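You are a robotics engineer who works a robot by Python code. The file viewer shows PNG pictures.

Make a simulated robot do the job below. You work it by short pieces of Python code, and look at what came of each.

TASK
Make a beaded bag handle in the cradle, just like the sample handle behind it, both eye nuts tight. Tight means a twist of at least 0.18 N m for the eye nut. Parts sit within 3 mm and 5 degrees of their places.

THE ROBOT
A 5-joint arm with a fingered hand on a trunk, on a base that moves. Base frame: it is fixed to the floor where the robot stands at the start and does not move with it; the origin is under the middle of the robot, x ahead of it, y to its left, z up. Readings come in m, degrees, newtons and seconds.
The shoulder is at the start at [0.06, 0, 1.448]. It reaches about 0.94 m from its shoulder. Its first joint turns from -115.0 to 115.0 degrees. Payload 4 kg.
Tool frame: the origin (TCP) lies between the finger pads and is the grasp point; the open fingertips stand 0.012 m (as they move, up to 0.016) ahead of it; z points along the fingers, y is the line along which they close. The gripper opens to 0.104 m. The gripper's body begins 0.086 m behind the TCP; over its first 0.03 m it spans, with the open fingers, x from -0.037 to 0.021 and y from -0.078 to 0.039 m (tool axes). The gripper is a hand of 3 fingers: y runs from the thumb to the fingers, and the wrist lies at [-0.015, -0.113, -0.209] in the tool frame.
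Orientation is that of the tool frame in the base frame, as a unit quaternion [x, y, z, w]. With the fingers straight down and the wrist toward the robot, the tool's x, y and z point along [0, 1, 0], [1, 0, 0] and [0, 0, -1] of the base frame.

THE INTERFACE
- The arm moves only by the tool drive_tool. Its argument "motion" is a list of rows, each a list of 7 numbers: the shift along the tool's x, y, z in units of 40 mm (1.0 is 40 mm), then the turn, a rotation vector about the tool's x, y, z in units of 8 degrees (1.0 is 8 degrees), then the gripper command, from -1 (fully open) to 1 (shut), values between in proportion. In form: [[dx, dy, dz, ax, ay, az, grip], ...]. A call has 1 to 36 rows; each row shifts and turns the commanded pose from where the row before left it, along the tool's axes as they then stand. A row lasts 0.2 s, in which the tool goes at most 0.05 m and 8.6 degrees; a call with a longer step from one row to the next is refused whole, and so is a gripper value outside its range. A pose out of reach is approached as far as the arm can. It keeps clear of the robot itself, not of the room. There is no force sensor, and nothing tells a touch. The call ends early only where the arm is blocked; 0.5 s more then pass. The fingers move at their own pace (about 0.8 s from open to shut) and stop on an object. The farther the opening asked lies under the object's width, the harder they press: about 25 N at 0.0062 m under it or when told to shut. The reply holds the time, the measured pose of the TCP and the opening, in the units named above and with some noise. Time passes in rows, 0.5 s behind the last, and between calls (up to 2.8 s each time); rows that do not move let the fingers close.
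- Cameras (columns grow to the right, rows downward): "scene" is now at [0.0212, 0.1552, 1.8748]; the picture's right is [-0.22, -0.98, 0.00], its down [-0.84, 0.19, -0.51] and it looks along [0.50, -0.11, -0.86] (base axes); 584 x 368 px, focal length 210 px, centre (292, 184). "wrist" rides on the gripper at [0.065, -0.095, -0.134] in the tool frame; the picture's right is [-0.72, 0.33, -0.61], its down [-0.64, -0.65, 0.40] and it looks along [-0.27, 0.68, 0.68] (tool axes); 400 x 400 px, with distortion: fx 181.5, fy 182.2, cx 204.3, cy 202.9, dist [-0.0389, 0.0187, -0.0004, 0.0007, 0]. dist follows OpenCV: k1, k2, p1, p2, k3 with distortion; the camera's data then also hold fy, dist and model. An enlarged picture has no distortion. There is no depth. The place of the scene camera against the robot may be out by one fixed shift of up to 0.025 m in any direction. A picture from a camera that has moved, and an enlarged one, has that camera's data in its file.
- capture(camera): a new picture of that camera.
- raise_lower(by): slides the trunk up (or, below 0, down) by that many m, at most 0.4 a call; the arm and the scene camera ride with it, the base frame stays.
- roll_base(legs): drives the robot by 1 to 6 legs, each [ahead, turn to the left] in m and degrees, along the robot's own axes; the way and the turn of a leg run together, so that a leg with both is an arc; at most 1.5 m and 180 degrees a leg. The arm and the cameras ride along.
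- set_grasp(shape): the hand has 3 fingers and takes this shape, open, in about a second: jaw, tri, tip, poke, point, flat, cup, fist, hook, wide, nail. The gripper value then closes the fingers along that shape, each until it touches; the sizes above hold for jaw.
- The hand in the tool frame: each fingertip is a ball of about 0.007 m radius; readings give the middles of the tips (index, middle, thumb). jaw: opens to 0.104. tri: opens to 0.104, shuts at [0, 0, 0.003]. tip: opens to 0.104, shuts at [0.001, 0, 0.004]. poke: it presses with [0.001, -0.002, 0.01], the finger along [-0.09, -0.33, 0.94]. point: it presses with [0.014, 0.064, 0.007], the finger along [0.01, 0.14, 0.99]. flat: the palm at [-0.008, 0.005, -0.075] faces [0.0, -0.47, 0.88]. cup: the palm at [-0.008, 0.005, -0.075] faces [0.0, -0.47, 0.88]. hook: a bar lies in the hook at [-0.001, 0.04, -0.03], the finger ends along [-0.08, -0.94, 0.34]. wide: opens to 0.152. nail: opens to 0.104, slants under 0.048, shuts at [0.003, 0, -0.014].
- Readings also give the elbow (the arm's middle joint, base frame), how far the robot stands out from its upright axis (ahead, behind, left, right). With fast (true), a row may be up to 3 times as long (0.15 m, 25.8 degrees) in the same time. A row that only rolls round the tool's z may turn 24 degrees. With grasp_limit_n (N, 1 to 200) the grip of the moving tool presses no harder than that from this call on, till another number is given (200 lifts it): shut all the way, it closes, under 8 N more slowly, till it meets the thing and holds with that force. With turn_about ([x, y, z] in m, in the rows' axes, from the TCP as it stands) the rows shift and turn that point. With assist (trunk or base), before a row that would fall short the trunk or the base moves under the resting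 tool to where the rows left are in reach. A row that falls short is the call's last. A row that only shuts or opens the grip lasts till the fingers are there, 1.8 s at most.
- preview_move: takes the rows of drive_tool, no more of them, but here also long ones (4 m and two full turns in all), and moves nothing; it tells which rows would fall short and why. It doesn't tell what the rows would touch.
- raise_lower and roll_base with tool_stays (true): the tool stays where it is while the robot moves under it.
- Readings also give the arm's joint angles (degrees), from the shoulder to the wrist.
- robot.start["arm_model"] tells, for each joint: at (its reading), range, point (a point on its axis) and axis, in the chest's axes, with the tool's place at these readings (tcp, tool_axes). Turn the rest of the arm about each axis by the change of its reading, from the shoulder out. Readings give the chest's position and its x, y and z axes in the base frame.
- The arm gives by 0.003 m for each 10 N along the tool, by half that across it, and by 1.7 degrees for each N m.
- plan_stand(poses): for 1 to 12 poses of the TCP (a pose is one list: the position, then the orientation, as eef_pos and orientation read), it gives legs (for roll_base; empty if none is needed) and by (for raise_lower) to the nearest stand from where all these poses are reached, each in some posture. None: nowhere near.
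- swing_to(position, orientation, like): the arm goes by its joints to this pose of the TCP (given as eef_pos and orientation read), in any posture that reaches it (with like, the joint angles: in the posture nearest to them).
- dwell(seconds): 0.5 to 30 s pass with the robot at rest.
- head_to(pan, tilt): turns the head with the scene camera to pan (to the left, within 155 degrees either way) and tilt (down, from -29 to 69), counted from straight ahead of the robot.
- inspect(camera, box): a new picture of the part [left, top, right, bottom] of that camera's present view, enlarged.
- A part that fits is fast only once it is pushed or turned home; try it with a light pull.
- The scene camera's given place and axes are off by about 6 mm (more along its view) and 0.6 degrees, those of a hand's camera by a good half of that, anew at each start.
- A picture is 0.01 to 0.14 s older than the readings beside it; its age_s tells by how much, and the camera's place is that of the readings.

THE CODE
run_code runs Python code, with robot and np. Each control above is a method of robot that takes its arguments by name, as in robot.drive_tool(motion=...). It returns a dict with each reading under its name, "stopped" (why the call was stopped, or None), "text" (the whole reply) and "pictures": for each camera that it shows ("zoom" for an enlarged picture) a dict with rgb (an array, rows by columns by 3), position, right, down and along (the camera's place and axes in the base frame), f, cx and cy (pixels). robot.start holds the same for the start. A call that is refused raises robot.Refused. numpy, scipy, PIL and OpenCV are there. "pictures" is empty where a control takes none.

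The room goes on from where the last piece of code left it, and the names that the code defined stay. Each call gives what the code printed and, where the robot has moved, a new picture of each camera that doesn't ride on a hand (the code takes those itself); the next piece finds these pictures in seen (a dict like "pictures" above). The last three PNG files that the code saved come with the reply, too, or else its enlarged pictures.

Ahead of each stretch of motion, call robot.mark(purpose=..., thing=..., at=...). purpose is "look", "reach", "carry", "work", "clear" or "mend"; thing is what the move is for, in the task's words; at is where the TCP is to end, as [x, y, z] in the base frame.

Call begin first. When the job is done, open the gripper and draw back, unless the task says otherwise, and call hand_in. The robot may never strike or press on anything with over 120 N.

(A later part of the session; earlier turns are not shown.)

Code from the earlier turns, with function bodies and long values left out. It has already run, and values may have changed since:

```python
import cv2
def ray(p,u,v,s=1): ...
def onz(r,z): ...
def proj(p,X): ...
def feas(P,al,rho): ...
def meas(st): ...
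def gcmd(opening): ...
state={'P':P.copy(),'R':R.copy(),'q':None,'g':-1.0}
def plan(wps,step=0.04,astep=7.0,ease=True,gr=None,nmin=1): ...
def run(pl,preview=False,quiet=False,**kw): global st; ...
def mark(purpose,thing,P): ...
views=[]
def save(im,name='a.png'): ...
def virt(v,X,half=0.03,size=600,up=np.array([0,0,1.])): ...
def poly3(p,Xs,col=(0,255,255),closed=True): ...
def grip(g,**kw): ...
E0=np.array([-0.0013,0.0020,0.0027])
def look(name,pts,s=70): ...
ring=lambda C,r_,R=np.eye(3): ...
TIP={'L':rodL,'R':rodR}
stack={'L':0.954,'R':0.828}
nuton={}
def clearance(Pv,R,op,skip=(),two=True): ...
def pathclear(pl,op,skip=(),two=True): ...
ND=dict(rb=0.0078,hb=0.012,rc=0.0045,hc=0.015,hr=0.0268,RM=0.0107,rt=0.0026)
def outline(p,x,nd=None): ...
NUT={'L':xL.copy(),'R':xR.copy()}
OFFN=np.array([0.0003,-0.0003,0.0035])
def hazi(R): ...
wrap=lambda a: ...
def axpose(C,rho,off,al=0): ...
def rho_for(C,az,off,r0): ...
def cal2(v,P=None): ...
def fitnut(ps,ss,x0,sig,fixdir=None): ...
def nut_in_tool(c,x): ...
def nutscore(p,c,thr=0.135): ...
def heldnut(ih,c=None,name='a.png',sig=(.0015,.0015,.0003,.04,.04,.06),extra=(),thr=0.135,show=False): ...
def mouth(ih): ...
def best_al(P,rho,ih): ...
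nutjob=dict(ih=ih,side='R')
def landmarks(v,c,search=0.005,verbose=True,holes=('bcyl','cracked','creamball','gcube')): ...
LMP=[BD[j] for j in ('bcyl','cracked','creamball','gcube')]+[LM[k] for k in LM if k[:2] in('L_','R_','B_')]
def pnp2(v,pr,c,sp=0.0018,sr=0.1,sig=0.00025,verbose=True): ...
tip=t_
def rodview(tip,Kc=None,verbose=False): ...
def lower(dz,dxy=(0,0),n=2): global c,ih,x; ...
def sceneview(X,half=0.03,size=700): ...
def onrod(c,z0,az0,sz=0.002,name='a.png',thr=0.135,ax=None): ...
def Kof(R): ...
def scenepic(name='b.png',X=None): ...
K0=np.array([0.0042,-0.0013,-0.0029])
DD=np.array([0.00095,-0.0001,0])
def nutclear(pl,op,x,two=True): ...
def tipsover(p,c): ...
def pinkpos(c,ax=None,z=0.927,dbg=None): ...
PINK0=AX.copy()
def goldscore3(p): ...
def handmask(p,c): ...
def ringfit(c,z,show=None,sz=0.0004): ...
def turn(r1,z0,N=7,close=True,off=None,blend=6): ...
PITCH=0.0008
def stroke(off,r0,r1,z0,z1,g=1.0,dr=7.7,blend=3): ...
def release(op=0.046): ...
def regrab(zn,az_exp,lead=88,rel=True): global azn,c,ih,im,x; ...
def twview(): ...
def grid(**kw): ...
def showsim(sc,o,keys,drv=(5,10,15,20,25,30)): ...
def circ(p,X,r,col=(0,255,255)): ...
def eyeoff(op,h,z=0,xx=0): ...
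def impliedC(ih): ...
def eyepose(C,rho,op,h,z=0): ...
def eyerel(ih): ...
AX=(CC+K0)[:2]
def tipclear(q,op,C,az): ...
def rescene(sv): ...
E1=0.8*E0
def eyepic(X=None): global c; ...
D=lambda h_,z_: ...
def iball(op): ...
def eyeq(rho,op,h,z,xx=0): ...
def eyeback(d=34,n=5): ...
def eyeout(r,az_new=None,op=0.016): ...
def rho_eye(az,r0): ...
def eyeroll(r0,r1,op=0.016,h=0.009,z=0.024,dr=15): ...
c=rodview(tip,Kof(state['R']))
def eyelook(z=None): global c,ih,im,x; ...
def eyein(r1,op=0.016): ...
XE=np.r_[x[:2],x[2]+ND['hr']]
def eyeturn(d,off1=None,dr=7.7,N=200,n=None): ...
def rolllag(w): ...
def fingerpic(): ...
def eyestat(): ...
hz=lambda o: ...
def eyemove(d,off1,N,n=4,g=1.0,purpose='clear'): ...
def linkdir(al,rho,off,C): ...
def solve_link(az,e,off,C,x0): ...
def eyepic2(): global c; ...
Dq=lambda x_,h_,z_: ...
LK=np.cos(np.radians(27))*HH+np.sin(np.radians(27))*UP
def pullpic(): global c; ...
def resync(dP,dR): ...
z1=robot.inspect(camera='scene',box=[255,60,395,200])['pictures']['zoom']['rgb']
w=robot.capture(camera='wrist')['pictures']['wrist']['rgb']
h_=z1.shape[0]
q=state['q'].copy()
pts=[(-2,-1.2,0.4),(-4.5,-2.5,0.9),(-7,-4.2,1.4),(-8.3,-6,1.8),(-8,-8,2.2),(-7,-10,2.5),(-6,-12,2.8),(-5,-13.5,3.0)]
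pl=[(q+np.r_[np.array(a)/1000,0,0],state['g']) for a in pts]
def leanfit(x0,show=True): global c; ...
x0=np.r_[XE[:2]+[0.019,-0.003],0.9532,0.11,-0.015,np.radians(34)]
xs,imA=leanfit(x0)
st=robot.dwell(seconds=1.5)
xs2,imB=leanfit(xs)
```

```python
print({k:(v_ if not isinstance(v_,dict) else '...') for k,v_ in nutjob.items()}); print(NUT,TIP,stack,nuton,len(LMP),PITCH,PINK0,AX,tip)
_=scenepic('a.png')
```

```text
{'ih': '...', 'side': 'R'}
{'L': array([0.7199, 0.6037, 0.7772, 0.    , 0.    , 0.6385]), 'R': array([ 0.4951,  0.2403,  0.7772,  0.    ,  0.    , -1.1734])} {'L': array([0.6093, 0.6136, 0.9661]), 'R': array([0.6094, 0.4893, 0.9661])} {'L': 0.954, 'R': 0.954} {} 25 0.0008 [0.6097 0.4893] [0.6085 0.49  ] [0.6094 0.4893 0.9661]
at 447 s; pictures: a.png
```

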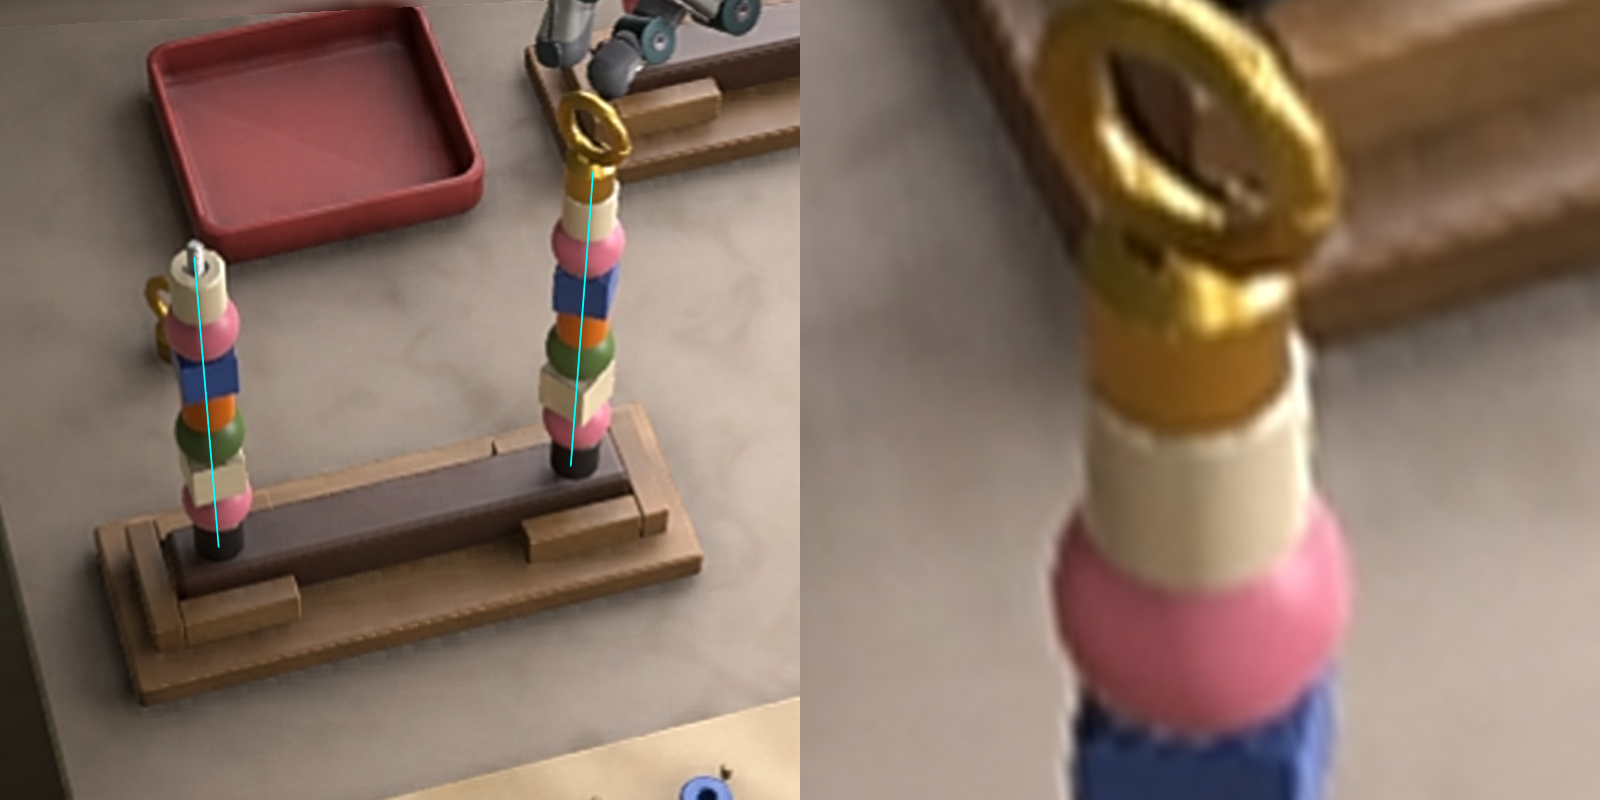

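```python
nuton={'R':True} if isinstance(nuton,dict) else set(['R'])
xL=NUT['L'].copy(); CL=xL[:3]+[0,0,ND['hr']]
rg=rho_for(CL-K0,np.degrees(xL[5]),OFFN+DD,-37); qg=axpose(CL-K0,rg,OFFN+DD,0); Rg_=feas(qg[:3],0,rg); qpre=qg.copy(); qpre[:3]-=0.026*Rg_[:,2]
print(qg,qpre)
wps=[[0.655,0.478,0.997,-19,50],[0.705,0.53,0.965,-6,12],[0.735,0.60,0.885,0,rg+8],qpre]
pl=plan(wps,step=0.04,astep=7.5); n=len(pl); pl=[(q,gcmd(0.011+(0.036-0.011)*np.clip((i-3)/4,0,1))) for i,(q,g) in enumerate(pl)]
print(n,pathclear(pl[2:],0.036,two=False)); print([tipclear2 for tipclear2 in nutclear(pl[:5],0.011,np.r_[XE[:2],0.9529,0,0,np.radians(34)],two=False)])
print(nutclear([(qpre+(qg-qpre)*t,0) for t in np.linspace(0,1,6)],0.036,xL,two=False),pathclear([(qg,0)],0.036,two=False)); print(run(pl,preview=True)[:100])
```

```text
[  0.7184   0.6079   0.8079   0.     -30.8992] [  0.7309   0.6173   0.8287   0.     -30.8992]
16 [(22.5, 'table', 'f'), (27.2, 'sample0.40', 'h'), (32.0, 'tray', 'f'), (33.8, 'nutR', 't'), (59.0, 'rodR', 't')]
[25.1, 38.7, 46.2, 51.9, 57.2]
[15.4, 11.7, 8.6, 6.1, 4.5, 3.8] [(1.7, 'table', 'f'), (23.4, 'tray', 'f'), (57.6, 'plate', 't'), (62.4, 'cradle', 't'), (64.4, 'stackL', 'cam')]
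would fall short: row 10, 11, 12, 13, 14, 15 (row 10: the arm is stretched; short by 0.01 m and 4.0
at 447 s; pictures: scene
```

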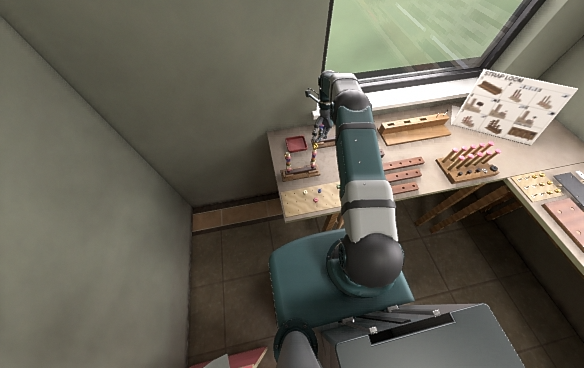

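```python
rg=rho_for(CL-K0,np.degrees(xL[5])-180,OFFN+DD,143); qg=axpose(CL-K0,rg,OFFN+DD,0); Rg_=feas(qg[:3],0,rg); qpre=qg.copy(); qpre[:3]-=0.026*Rg_[:,2]
print(qg,qpre)
wps=[[0.655,0.478,1.0,-19,60],[0.703,0.52,0.98,-7,92],[0.708,0.578,0.89,0,rg-6],qpre]
pl=plan(wps,step=0.04,astep=7.5); n=len(pl); pl=[(q,gcmd(0.011+(0.036-0.011)*np.clip((i-3)/4,0,1))) for i,(q,g) in enumerate(pl)]
print(n,pathclear(pl[2:],0.036,two=False)); print(nutclear(pl[:6],0.011,np.r_[XE[:2],0.9529,0,0,np.radians(34)],two=False))
print(nutclear([(qpre+(qg-qpre)*t,0) for t in np.linspace(0,1,6)],0.036,xL,two=False),pathclear([(qg,0)],0.036,two=False)); print(run(pl+[(qg,0)],preview=True)[:200])
```

```text
[  0.713    0.6071   0.8079   0.     148.0834] [  0.7004   0.5977   0.8287   0.     148.0834]
14 [(13.7, 'stackL', 'h'), (19.0, 'rodL', 'h'), (20.9, 'nutR', 'h'), (22.5, 'table', 'f'), (25.7, 'cradle', 'f')]
[27.9, 46.0, 60.3, 70.9, 75.4, 70.3]
[15.3, 11.7, 8.6, 6.1, 4.5, 3.8] [(1.7, 'table', 'f'), (17.6, 'stackL', 'h'), (26.9, 'rodL', 'h'), (27.1, 'plate', 'f'), (28.9, 'tray', 't')]
every row is in reach
fingertips at the last pose, as now bent (base frame): [[0.915, 0.165, 0.796], [0.896, 0.173, 0.847], [0.934, 0.168, 0.812]]
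at 447 s; pictures: scene
```

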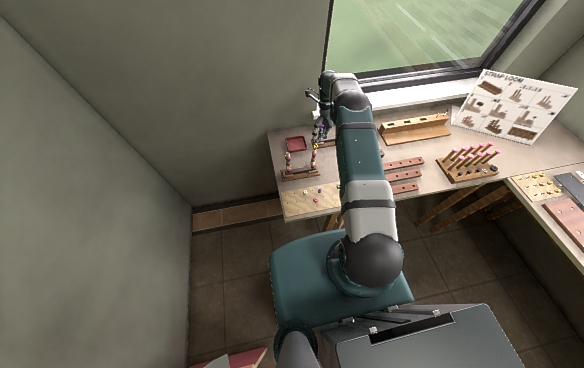

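```python
wps=[[0.657,0.478,1.0,-19,60],[0.708,0.52,0.98,-7,92],[0.714,0.58,0.89,0,rg-6],qpre]
pl=plan(wps,step=0.04,astep=7.5); n=len(pl); pl=[(q,gcmd(0.011+(0.036-0.011)*np.clip((i-2)/4,0,1))) for i,(q,g) in enumerate(pl)]
print([pathclear([p_],0.036,two=False)[0][:2] for p_ in pl])
nutjob['side']='L'; mark('reach','left eye nut',qg[:3]); run(pl,grasp_limit_n=5)
v=look('n',[CL-[0,0,0.008]]+LMP); c0=cal2(v,P=state['P']+Kof(state['R'])+0.3*(v['meas'][0]-state['P']+[0,0,0.0022])); c=pnp2(v,landmarks(v,c0,search=0.003,verbose=False),c0,sp=0.001,verbose=True)
p=virt(c,xL[:3]+[0,0,0.018],half=0.03,size=500); s=nutscore(p,c,0.135); xn,q_=fitnut([p],[s],xL,(.003,.003,.0003,.003,.003,.1)); ih=nut_in_tool(c,xn)
print((xn-xL)[:3]*1000,np.degrees(xn[5]),q_,'ring in tool',ih['c']*1000,'hand az',hazi(c['tool'][1]),st['fingertips'])
sc_,ps=sceneview(np.r_[0.66,0.58,0.88],half=0.13,size=700); save(np.hstack([cv2.resize(outline(p,xn),(700,700)),ps['rgb']]),'a.png')
```

```text
[(18.5, 'nutR'), (39.1, 'nutR'), (52.5, 'sample0.40'), (52.1, 'sample0.40'), (57.0, 'sample0.40'), (58.8, 'nutR'), (46.9, 'nutR'), (36.4, 'nutR'), (29.5, 'nutR'), (27.2, 'nutR'), (31.2, 'nutR'), (40.0, 'nutR'), (21.4, 'stackL'), (13.7, 'stackL')]
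t 449.9 rows 14 stopped None P [0.7025 0.5969 0.8262] err mm [ 2.0584 -0.8304 -2.4822] ang [0.   0.31 0.05] open 0.0353
pnp [ 0.69  2.02 -0.12] [ 0.044  0.001 -0.121] res [0.1 0.1 0.3 1.3 1.5]
[ 0.4313 -0.0621  0.26  ] 36.116846907809894 0.9443503624074383 ring in tool [ 1.1644  0.9046 27.9669] hand az -144.1518024635729 [[0.0005, 0.0248, 0.0038], [-0.0089, -0.0044, -0.0475], [0.0006, -0.026, 0.0036]]
at 450 s; pictures: scene, a.png
```

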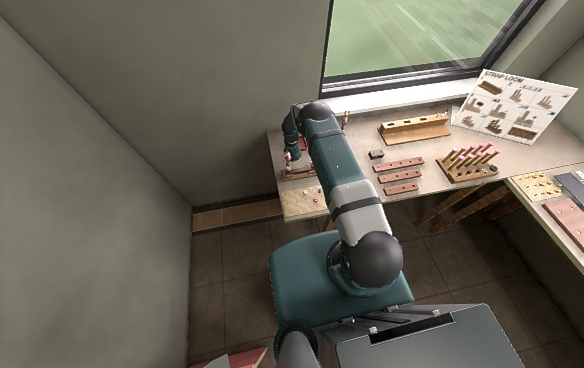

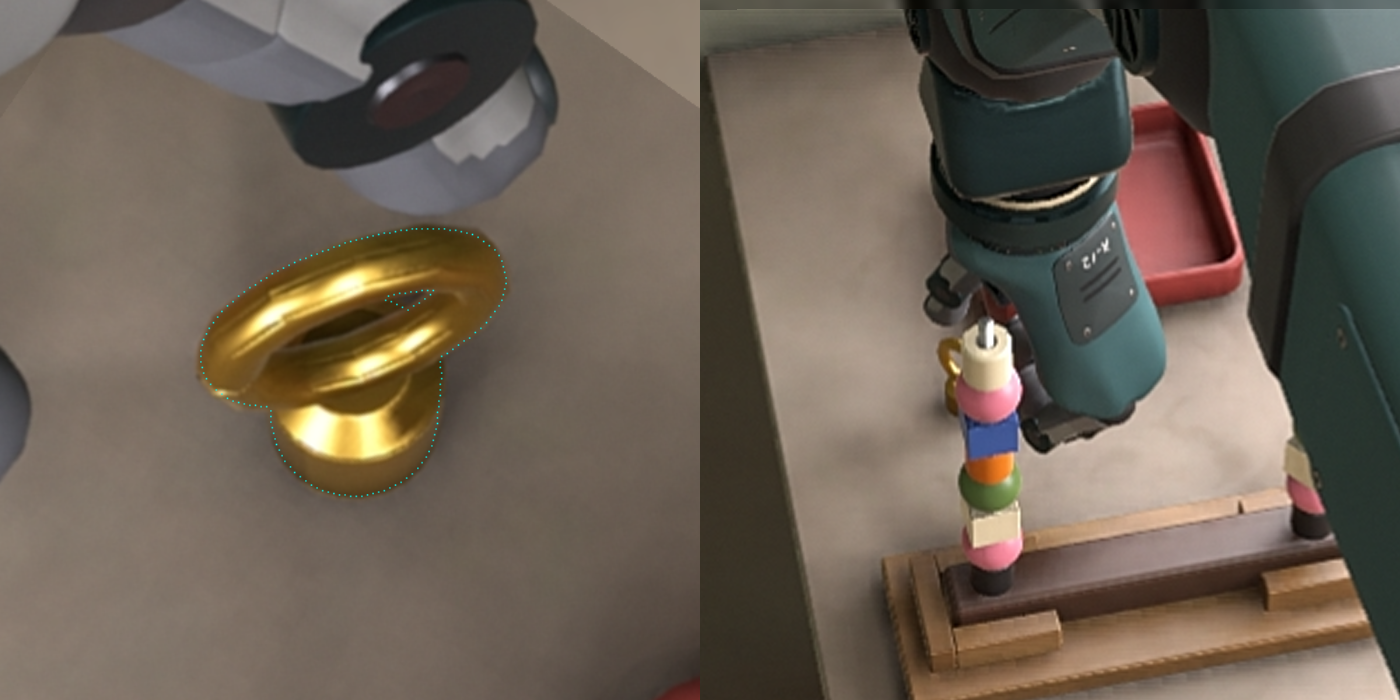

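```python
OFFN2=np.array([0.0001,0.0002,0.0040])
q=state['q'].copy(); q1=q.copy(); q1[:3]+=state['R']@(ih['c']-OFFN2); q1[4]+=-wrap(np.degrees(xn[5])-180-hazi(c['tool'][1])); print(q1,qg)
mark('reach','left eye nut',q1[:3]); run(plan([q1],step=0.011,nmin=3))
v=look('n',[CL-[0,0,0.008]]+LMP); c0=cal2(v,P=state['P']+Kof(state['R'])+0.3*(v['meas'][0]-state['P']+[0,0,0.0022])+[0.0007,0.0015,0]); c=pnp2(v,landmarks(v,c0,search=0.003,verbose=False),c0,sp=0.001,verbose=True)
p=virt(c,xL[:3]+[0,0,0.018],half=0.03,size=500); s=nutscore(p,c,0.135); xn,q_=fitnut([p],[s],xn,(.002,.002,.0003,.003,.003,.05)); ih=nut_in_tool(c,xn)
print((xn-xL)[:3]*1000,np.degrees(xn[5]),q_,'ring in tool',ih['c']*1000,'hand az',hazi(c['tool'][1]),st['fingertips'])
p['rgb']=np.ascontiguousarray(outline(p,xn)); tipsover(p,c); save(cv2.resize(p['rgb'],(800,800)),'a.png')
```

```text
[  0.7123   0.605    0.8091   0.     147.8148] [  0.713    0.6071   0.8079   0.     148.0834]
t 451.1 rows 4 stopped None P [0.7134 0.6033 0.8061] err mm [ 1.1453 -1.6437 -3.0173] ang [ 0.05  0.   -0.14] open 0.0353
pnp [1.85 0.5  0.29] [0.021 0.072 0.01 ] res [0.2 0.1 0.9 0.4 0.7]
[1.6306 0.0475 0.5391] 36.74901180334823 0.9461173868271382 ring in tool [-0.5137  0.1021  4.1552] hand az -143.41487486217213 [[0.0005, 0.0248, 0.0038], [-0.0089, -0.0044, -0.0475], [0.0006, -0.026, 0.0036]]
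at 451 s; pictures: scene, a.png
```

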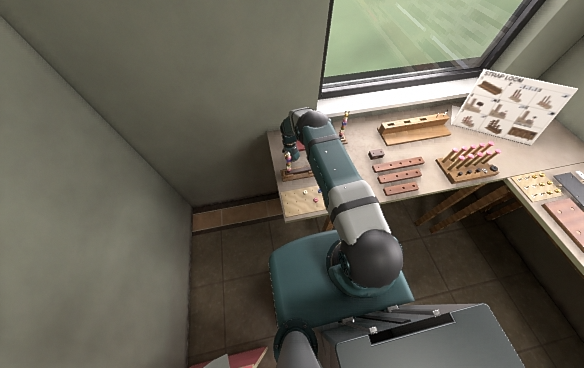

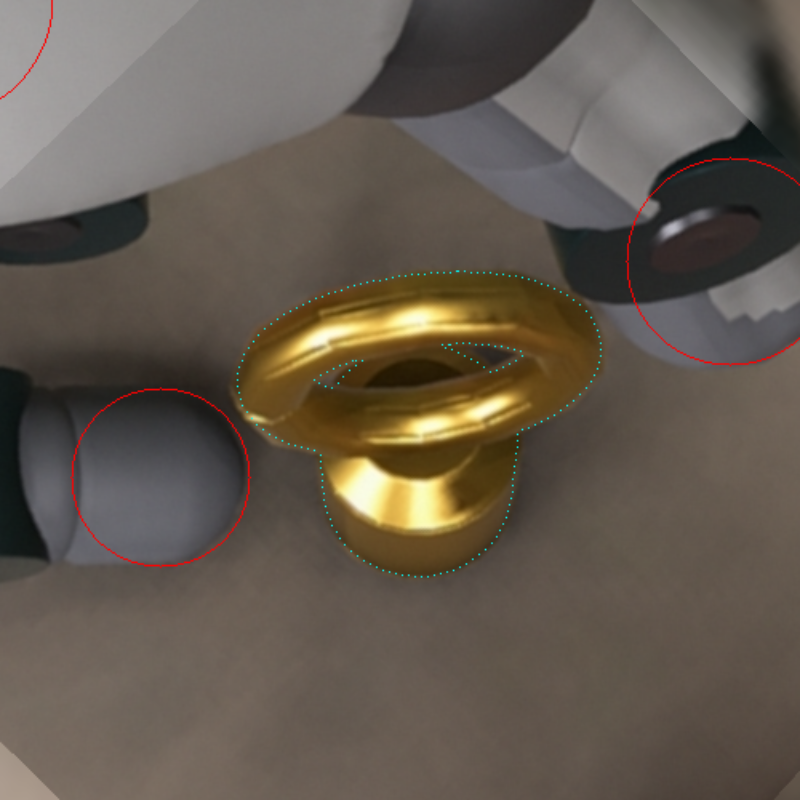

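```python
mark('reach','left eye nut',state['P']); grip(1.0,grasp_limit_n=5); print(st['fingertips'])
v=look('n',[CL-[0,0,0.008]]); c=cal2(v,P=c['tool'][0]+c['tool'][1]@E0)
c,x,ih,p=heldnut(ih,c)
```

```text
t 452.4 rows 1 stopped None P [0.7134 0.6032 0.8063] err mm [ 1.1087 -1.7803 -2.8173] ang [ 0.06  0.04 -0.22] open 0.0217
[[0.0003, 0.0173, 0.0042], [-0.0074, -0.0036, -0.0502], [-0.0001, -0.0188, 0.0034]]
slip [0.48 0.15 0.11] tilt [ 1.6 -3.6] az 35.2 vs hand -1.5 q 0.82 ring in tool [-0.51  1.01  3.41] axis [-0.013 -0.544 -0.839] open 0.0217
at 452 s; pictures: scene, a.png
```

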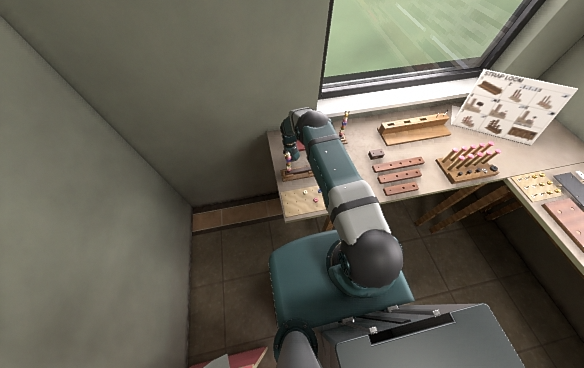

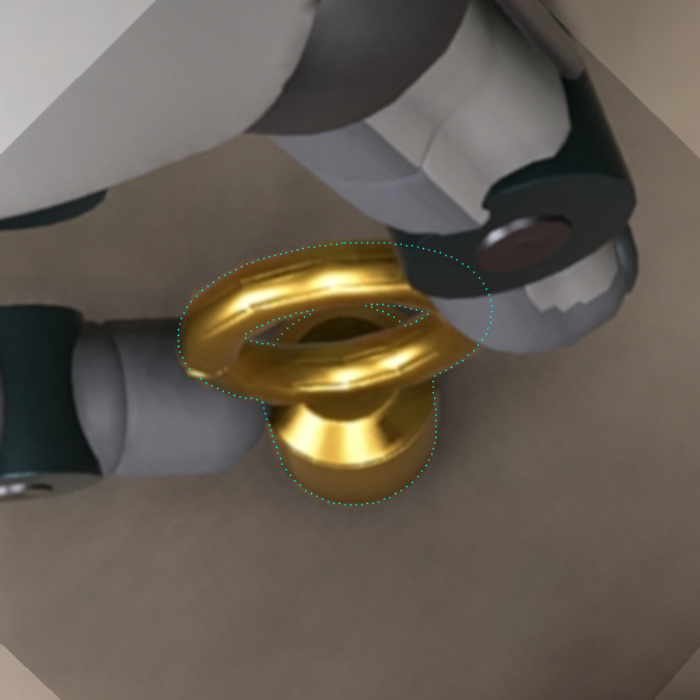

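```python
q=state['q'].copy(); pl=[(q+[0.0005*i,0,dz,0,0],1.0) for i,dz in enumerate((0.004,0.012,0.026,0.042,0.05))]
mark('carry','left eye nut',[0.6093,0.6136,0.99]); run(pl)
c,x,ih,p=heldnut(ih,sig=(.0015,.0015,.0002,.04,.04,.06)); print(st['fingertips'])
tip=TIP['L'].copy(); AX=tip[:2].copy()
for r_ in (140,150,160,168):
    a_=best_al(tip,r_,ih); print(r_,round(a_,1),np.degrees(np.arccos((feas(tip,a_,r_)@ih['R'][:,2])[2])).round(2))
```

```text
t 453.8 rows 5 stopped None P [0.716  0.603  0.8566] err mm [ 1.7639 -1.9793 -2.5173] ang [-0.01 -0.09 -0.08] open 0.02
slip [ 0.11  0.31 -0.01] tilt [ 1.7 -3.6] az 36.1 vs hand -0.4 q 0.8 ring in tool [-0.65  0.75  3.61] axis [-0.012 -0.546 -0.837] open 0.02
[[0.0003, 0.016, 0.004], [-0.0081, -0.0035, -0.0571], [-0.0001, -0.0188, 0.0034]]
140 -3.4 1.97
150 -3.7 1.35
160 -3.9 0.69
168 -3.9 0.15
at 454 s; pictures: scene, a.png
```

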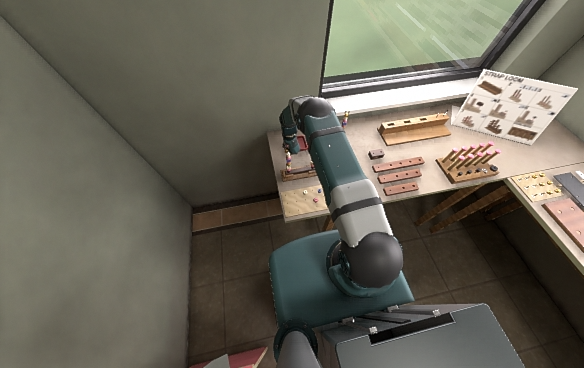

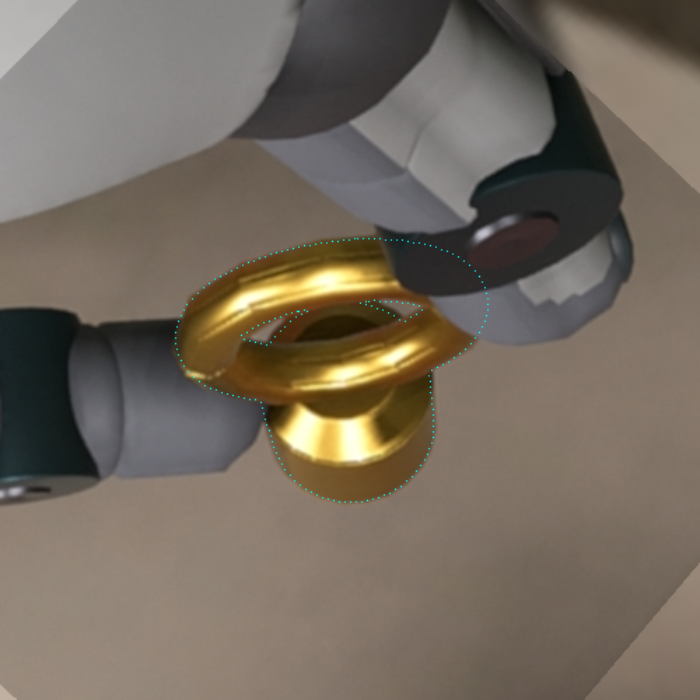

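```python
import inspect as _i
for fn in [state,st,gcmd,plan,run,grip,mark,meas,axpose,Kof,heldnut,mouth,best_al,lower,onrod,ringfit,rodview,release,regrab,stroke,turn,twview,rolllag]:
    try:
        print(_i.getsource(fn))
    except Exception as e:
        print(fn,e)
print(st())
```

```text
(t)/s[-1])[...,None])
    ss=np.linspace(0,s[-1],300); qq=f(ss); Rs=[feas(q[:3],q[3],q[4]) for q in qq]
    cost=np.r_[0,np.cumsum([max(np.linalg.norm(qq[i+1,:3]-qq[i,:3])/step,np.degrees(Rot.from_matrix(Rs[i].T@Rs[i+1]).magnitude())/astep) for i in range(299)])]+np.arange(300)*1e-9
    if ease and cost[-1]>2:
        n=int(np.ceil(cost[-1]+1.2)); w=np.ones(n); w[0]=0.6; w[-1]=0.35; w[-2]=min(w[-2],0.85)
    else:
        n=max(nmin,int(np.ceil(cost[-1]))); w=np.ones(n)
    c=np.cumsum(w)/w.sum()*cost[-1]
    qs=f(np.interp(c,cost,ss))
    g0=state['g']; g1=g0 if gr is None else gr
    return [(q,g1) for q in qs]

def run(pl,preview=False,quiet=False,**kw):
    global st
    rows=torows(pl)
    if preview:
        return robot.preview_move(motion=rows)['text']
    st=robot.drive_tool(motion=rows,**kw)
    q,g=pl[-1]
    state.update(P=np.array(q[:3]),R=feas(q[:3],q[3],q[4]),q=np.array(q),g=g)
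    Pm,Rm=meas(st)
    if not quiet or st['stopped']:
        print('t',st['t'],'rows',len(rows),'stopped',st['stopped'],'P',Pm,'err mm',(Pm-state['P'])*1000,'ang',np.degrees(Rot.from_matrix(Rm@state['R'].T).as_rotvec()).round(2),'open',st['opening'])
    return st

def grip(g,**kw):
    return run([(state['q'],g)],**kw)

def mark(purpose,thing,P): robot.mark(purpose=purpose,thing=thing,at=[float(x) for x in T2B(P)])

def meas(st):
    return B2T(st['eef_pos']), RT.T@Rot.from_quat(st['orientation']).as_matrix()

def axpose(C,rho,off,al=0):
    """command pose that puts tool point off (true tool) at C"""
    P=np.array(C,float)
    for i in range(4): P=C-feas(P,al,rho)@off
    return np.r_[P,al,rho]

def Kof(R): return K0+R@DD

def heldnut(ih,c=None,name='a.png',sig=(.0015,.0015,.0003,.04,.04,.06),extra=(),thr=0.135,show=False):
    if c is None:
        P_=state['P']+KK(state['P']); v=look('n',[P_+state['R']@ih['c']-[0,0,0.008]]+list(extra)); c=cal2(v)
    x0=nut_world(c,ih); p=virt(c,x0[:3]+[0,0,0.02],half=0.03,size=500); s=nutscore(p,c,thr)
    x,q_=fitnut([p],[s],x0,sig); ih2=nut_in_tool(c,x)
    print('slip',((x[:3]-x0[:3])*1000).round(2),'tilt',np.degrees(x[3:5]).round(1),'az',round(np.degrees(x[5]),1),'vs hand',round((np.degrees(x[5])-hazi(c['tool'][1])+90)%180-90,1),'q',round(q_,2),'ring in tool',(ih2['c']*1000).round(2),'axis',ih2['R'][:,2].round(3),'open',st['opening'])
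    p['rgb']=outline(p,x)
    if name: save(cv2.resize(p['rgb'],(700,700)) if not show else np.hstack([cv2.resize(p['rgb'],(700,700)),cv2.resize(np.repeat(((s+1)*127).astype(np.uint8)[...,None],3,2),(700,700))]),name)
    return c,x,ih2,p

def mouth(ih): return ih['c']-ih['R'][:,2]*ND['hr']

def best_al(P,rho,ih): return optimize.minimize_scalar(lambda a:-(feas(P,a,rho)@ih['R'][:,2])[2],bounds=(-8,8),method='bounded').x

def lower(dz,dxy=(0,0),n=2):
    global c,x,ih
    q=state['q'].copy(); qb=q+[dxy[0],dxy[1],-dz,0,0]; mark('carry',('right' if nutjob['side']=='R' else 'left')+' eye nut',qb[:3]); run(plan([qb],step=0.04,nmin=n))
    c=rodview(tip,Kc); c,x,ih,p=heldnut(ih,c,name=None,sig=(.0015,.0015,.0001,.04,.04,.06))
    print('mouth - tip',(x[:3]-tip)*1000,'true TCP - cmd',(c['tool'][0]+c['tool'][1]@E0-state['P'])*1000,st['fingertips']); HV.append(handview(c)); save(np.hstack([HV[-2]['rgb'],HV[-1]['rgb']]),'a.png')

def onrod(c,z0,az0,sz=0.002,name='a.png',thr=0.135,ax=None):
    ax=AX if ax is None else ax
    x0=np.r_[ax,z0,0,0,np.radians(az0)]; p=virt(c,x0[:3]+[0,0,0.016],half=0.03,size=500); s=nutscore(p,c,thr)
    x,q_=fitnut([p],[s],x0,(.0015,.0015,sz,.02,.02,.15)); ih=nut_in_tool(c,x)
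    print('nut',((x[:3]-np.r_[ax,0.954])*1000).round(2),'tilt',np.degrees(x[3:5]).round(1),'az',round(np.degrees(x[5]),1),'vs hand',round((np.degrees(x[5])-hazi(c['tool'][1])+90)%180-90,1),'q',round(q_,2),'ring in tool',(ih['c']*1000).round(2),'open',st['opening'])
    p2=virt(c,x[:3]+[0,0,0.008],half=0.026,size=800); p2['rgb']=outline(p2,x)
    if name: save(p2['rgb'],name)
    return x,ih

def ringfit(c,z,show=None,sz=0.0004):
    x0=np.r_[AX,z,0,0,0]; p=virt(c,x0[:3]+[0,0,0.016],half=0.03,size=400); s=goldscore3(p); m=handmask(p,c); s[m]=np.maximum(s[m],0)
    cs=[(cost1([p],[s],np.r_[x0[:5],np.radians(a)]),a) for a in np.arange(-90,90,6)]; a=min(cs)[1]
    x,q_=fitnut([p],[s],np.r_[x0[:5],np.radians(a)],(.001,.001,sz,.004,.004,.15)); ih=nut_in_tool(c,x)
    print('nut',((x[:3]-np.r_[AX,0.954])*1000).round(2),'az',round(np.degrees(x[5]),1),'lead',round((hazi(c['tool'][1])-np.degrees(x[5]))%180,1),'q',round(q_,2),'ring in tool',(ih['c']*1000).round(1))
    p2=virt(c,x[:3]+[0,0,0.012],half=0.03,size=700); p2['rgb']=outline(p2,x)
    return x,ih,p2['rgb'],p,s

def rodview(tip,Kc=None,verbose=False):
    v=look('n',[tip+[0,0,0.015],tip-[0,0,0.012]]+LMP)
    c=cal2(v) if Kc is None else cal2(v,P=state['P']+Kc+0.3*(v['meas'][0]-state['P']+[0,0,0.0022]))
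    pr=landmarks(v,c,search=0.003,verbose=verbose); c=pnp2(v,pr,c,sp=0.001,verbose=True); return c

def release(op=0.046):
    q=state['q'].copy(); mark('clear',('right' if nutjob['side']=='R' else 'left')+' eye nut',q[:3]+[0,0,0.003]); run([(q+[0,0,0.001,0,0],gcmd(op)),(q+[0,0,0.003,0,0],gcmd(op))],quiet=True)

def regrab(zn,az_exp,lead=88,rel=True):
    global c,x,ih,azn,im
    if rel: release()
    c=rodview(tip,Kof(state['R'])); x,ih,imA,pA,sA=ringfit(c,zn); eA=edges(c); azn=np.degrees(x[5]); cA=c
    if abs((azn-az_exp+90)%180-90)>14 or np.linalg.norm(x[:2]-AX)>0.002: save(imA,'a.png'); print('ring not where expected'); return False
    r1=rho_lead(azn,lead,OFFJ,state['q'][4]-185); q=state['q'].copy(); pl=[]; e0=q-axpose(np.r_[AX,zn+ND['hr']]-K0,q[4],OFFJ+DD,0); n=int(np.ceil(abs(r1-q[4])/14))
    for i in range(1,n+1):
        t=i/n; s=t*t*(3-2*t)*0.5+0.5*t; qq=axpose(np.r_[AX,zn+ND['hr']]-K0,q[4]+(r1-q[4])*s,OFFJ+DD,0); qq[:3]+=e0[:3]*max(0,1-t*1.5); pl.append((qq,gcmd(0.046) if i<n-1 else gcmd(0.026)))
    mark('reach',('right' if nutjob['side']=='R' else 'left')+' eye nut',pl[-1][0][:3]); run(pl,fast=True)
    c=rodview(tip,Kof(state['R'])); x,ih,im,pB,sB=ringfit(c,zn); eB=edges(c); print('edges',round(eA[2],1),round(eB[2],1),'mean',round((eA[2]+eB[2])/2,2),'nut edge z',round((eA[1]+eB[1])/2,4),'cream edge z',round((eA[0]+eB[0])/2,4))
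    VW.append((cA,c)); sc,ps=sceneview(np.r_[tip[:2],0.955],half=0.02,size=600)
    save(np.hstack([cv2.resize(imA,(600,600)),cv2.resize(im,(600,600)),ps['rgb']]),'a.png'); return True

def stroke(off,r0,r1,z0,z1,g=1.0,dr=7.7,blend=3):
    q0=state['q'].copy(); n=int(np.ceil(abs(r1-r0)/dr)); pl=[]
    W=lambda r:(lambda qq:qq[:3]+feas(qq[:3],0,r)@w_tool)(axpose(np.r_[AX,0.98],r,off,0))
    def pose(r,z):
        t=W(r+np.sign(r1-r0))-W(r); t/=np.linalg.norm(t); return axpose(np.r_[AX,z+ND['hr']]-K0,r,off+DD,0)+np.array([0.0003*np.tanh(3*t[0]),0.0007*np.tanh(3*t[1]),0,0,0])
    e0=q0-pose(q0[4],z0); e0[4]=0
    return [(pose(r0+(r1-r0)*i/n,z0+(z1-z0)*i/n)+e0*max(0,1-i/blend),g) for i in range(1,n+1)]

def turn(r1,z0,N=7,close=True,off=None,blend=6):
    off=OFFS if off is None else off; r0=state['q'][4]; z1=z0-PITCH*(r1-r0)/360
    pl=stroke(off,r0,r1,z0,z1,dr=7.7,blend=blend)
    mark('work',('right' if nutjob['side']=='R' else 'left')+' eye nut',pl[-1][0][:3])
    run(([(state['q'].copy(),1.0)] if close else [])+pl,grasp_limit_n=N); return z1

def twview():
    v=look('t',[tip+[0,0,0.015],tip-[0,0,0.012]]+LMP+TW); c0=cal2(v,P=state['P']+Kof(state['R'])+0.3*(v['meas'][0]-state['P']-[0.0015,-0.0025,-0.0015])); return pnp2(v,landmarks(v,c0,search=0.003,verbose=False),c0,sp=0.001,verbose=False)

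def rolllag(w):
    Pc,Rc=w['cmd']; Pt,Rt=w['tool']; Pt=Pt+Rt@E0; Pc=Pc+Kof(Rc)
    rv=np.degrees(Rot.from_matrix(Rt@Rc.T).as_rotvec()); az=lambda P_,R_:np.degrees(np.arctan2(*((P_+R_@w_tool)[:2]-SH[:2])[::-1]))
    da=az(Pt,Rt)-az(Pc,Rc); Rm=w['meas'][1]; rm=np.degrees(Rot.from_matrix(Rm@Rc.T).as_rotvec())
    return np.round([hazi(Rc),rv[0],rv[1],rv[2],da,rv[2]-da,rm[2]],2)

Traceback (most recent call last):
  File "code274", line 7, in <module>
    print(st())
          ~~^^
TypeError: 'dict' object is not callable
at 454 s; pictures: none, as the robot has not moved
```

```python
s=robot.capture(camera='scene'); w=robot.capture(camera='wrist')
a=cv2.resize(s['pictures']['scene']['rgb'],(1168,736)); b=cv2.resize(w['pictures']['wrist']['rgb'],(600,600)); b=np.vstack([b,np.zeros((136,600,3),np.uint8)])
save(np.hstack([a,b]),'a.png')
print(tip,AX,ih,nutjob)
```

```text
[0.6093 0.6136 0.9661] [0.6093 0.6136] {'c': array([-0.0006,  0.0008,  0.0036]), 'R': array([[ 0.0058, -0.9999, -0.0118],
       [-0.8375,  0.0015, -0.5464],
       [ 0.5464,  0.0131, -0.8375]])} {'ih': {'c': array([0.0006, 0.002 , 0.0034]), 'R': array([[-0.0016, -0.9998,  0.0178],
       [-0.8348, -0.0085, -0.5505],
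       [ 0.5506, -0.0157, -0.8346]])}, 'side': 'L'}
at 454 s; pictures: a.png
```

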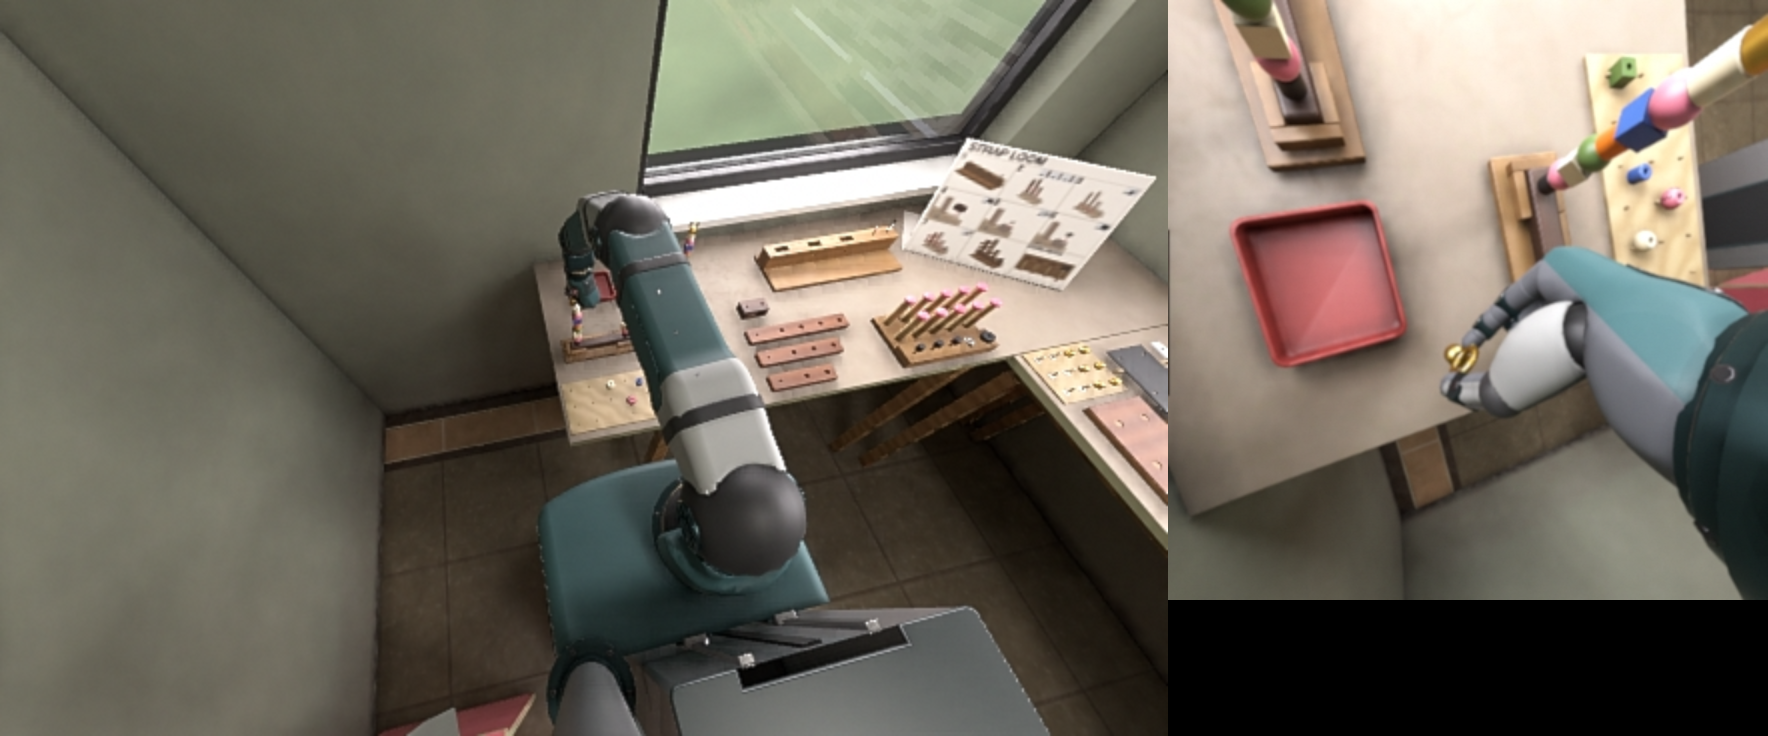

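```python
rho=168; al=best_al(np.r_[tip[:2],1.0],rho,ih); print(al)
R=feas(np.r_[tip[:2],1.0],al,rho); xt=R[:,0].copy(); xt[2]=0
M=tip+[0,0,0.014]-0.006*xt
qh=axpose(M-K0,rho,mouth(ih)+DD,al); print(qh)
pl=plan([[0.712,0.606,0.93,-1,152],[0.695,0.609,1.005,-2.5,159],[0.65,0.6135,qh[2]+0.012,-3.6,165.5],qh],step=0.035)
for q,g in pl:
    R=feas(q[:3],q[3],q[4]); print(q.round(4),'mouth',(q[:3]+Kof(R)+R@mouth(ih)).round(4),clearance(q[:3]+Kof(R)-R@E0,R,0.02,(),True)[:2])
print(run(pl,preview=True))
```

```text
-3.9336931197077902
[  0.6017   0.6227   1.0116  -3.9337 168.    ]
[  0.7141   0.6051   0.8783  -0.2341 148.7371] mouth [0.7212 0.6028 0.8469] [(34.5, 'stackL', 'h'), (44.1, 'rodL', 'h')]
[  0.713    0.6056   0.9103  -0.687  150.6408] mouth [0.72   0.6032 0.8789] [(36.6, 'stackL', 'h'), (41.9, 'rodL', 'h')]
[  0.711    0.6063   0.9423  -1.2014 152.8811] mouth [0.7178 0.6037 0.9109] [(44.7, 'rodL', 'h'), (45.8, 'stackL', 'h')]
[  0.7061   0.6072   0.9739  -1.7431 155.3076] mouth [0.7127 0.6045 0.9425] [(51.3, 'stackL', 'f'), (52.9, 'rodL', 'f')]
[  0.6957   0.6089   1.004   -2.4625 158.805 ] mouth [0.7019 0.606  0.9725] [(56.9, 'rodL', 'f'), (59.5, 'stackL', 'f')]
[  0.6687   0.6115   1.0202  -3.2819 163.4757] mouth [0.6747 0.6083 0.9887] [(46.9, 'rodL', 'f'), (54.1, 'stackL', 'f')]
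[  0.6374   0.6154   1.023   -3.732  166.439 ] mouth [0.6431 0.612  0.9915] [(37.7, 'rodL', 'f'), (48.0, 'stackL', 'f')]
[  0.6115   0.6205   1.0165  -3.9154 167.811 ] mouth [0.6171 0.617  0.9849] [(28.8, 'rodL', 'f'), (40.4, 'stackL', 'f')]
[  0.6017   0.6227   1.0116  -3.9337 168.    ] mouth [0.6073 0.6193 0.9801] [(25.4, 'rodL', 'f'), (35.9, 'stackL', 'f')]
every row is in reach
fingertips at the last pose, as now bent (base frame): [[0.823, 0.238, 0.998], [0.807, 0.247, 1.06], [0.851, 0.233, 1.018]]
at 454 s; pictures: scene
```

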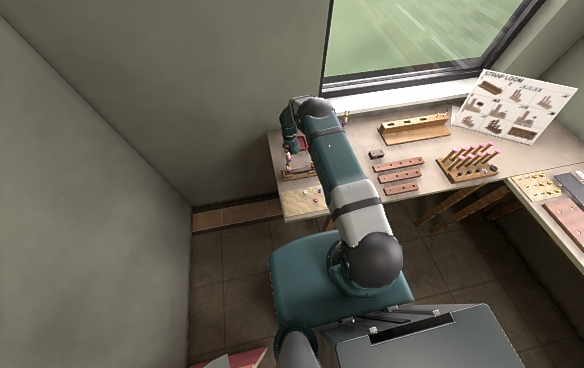

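```python
mark('carry','left eye nut',qh[:3]); run(pl)
c=rodview(tip,Kof(state['R']))
c,x,ih,p=heldnut(ih,c,name=None)
print('mouth - tip',(x[:3]-tip)*1000,'true TCP - cmd',(c['tool'][0]+c['tool'][1]@E0-state['P'])*1000,'Kof',Kof(state['R'])*1000)
p2=virt(c,tip+[0,0,0.005],half=0.03,size=900); p2['rgb']=np.ascontiguousarray(p2['rgb']); 
poly3(p2,ring(tip,0.002)); poly3(p2,ring(np.r_[tip[:2],0.953],0.0077))
save(np.hstack([cv2.resize(p['rgb'],(900,900)),p2['rgb']]),'a.png')
```

```text
t 456.2 rows 9 stopped None P [0.6036 0.6211 1.0111] err mm [ 1.9428 -1.5978 -0.5486] ang [-0.15  0.21 -0.14] open 0.02
pnp [0.12 0.84 0.17] [ 0.045  0.021 -0.049] res [0.1 0.1 1.5 0.  0.1 0.3 1.3 2. ]
slip [ 0.36 -0.12  0.08] tilt [ 0.  -0.6] az 18.5 vs hand -1.7 q 0.76 ring in tool [-0.54  0.73  3.54] axis [-0.017 -0.536 -0.844] open 0.02
mouth - tip [-1.026   6.0009 14.7954] true TCP - cmd [ 5.3148 -4.143  -2.138 ] Kof [ 4.6148 -4.6595 -2.8589]
at 456 s; pictures: scene, a.png
```

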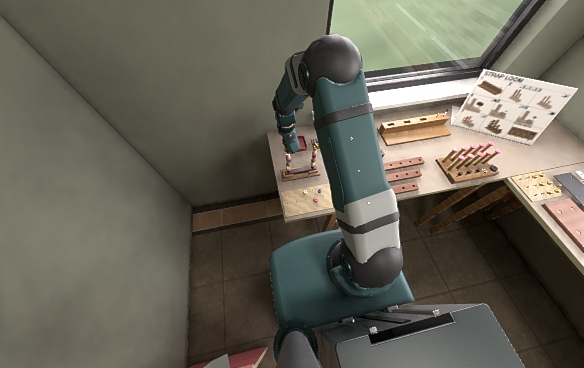

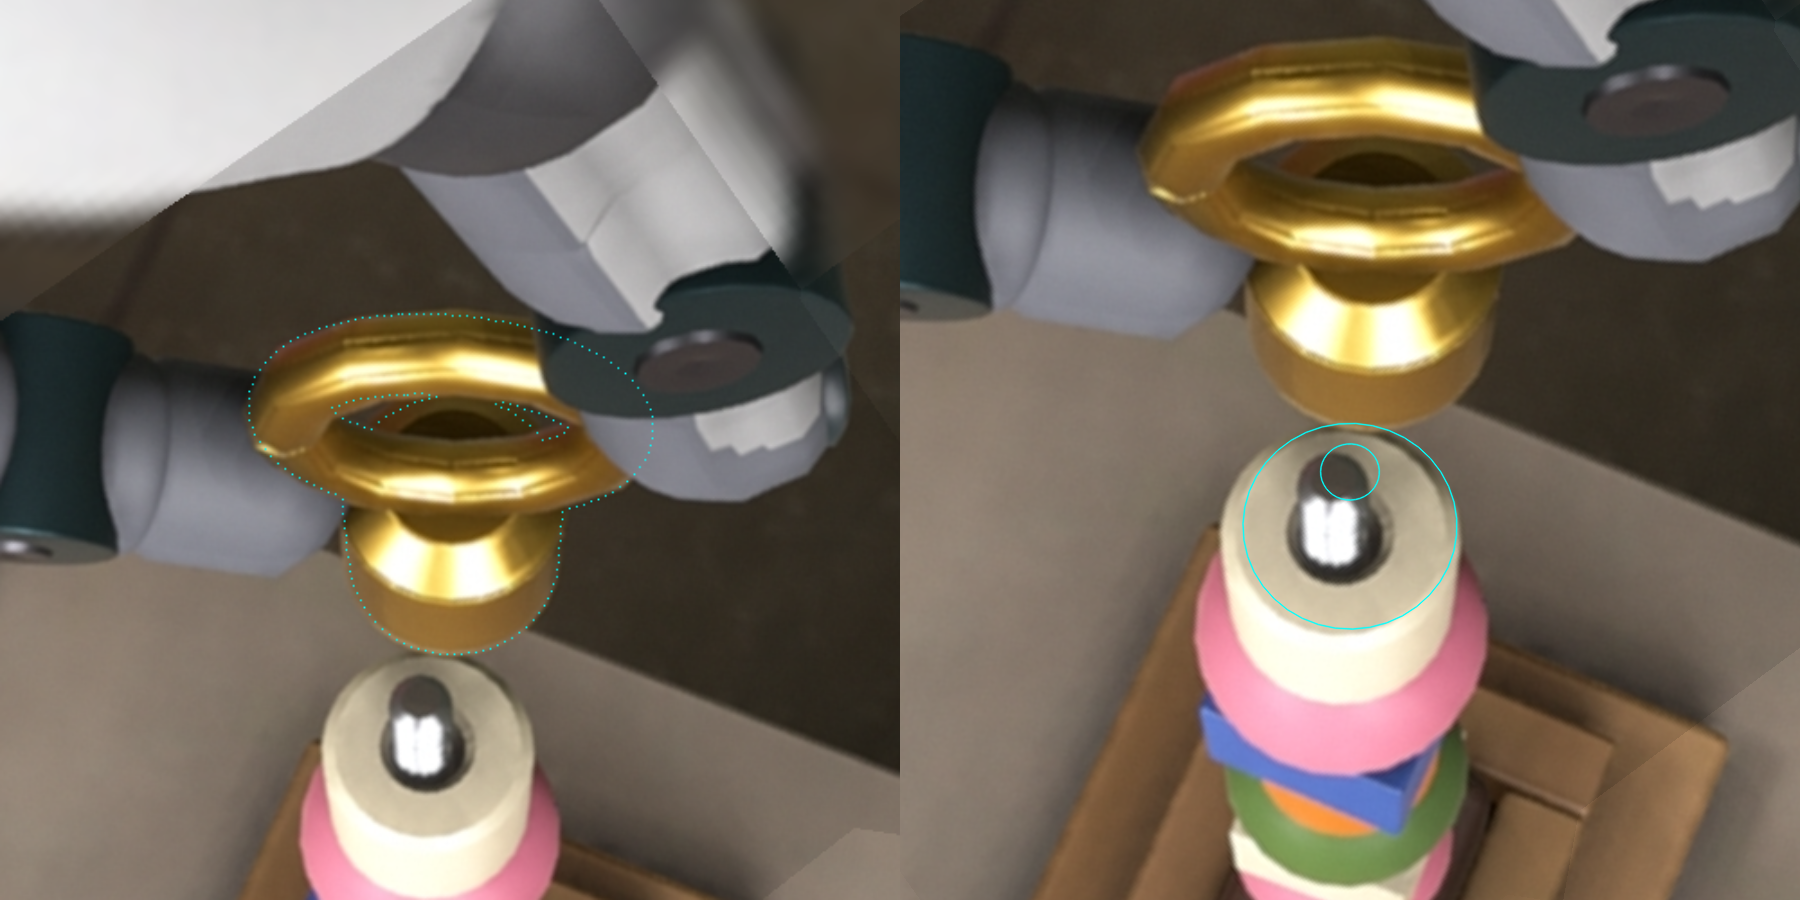

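```python
p3=virt(c,tip,half=0.012,size=900); p3['rgb']=np.ascontiguousarray(p3['rgb'])
im0=p3['rgb'].copy()
def ov(p,t):
    q=dict(p); q['rgb']=im0.copy()
    poly3(q,ring(t,0.0016)); poly3(q,ring(t-[0,0,0.002],0.0025)); poly3(q,ring(np.r_[t[:2],0.953],0.0025)); return q['rgb']
tn=np.array(onz(ray(p2,437,477),0.9661)); print(tn,(tn-tip)*1000)
save(np.hstack([im0,ov(p3,tn)]),'a.png')
print(pinkpos(c), pinkpos(c)-tn[:2])
```

```text
[0.6087 0.6129 0.9661] [-0.6172 -0.7068  0.    ]
[0.6101 0.6115] [ 0.0014 -0.0014]
at 456 s; pictures: a.png
```

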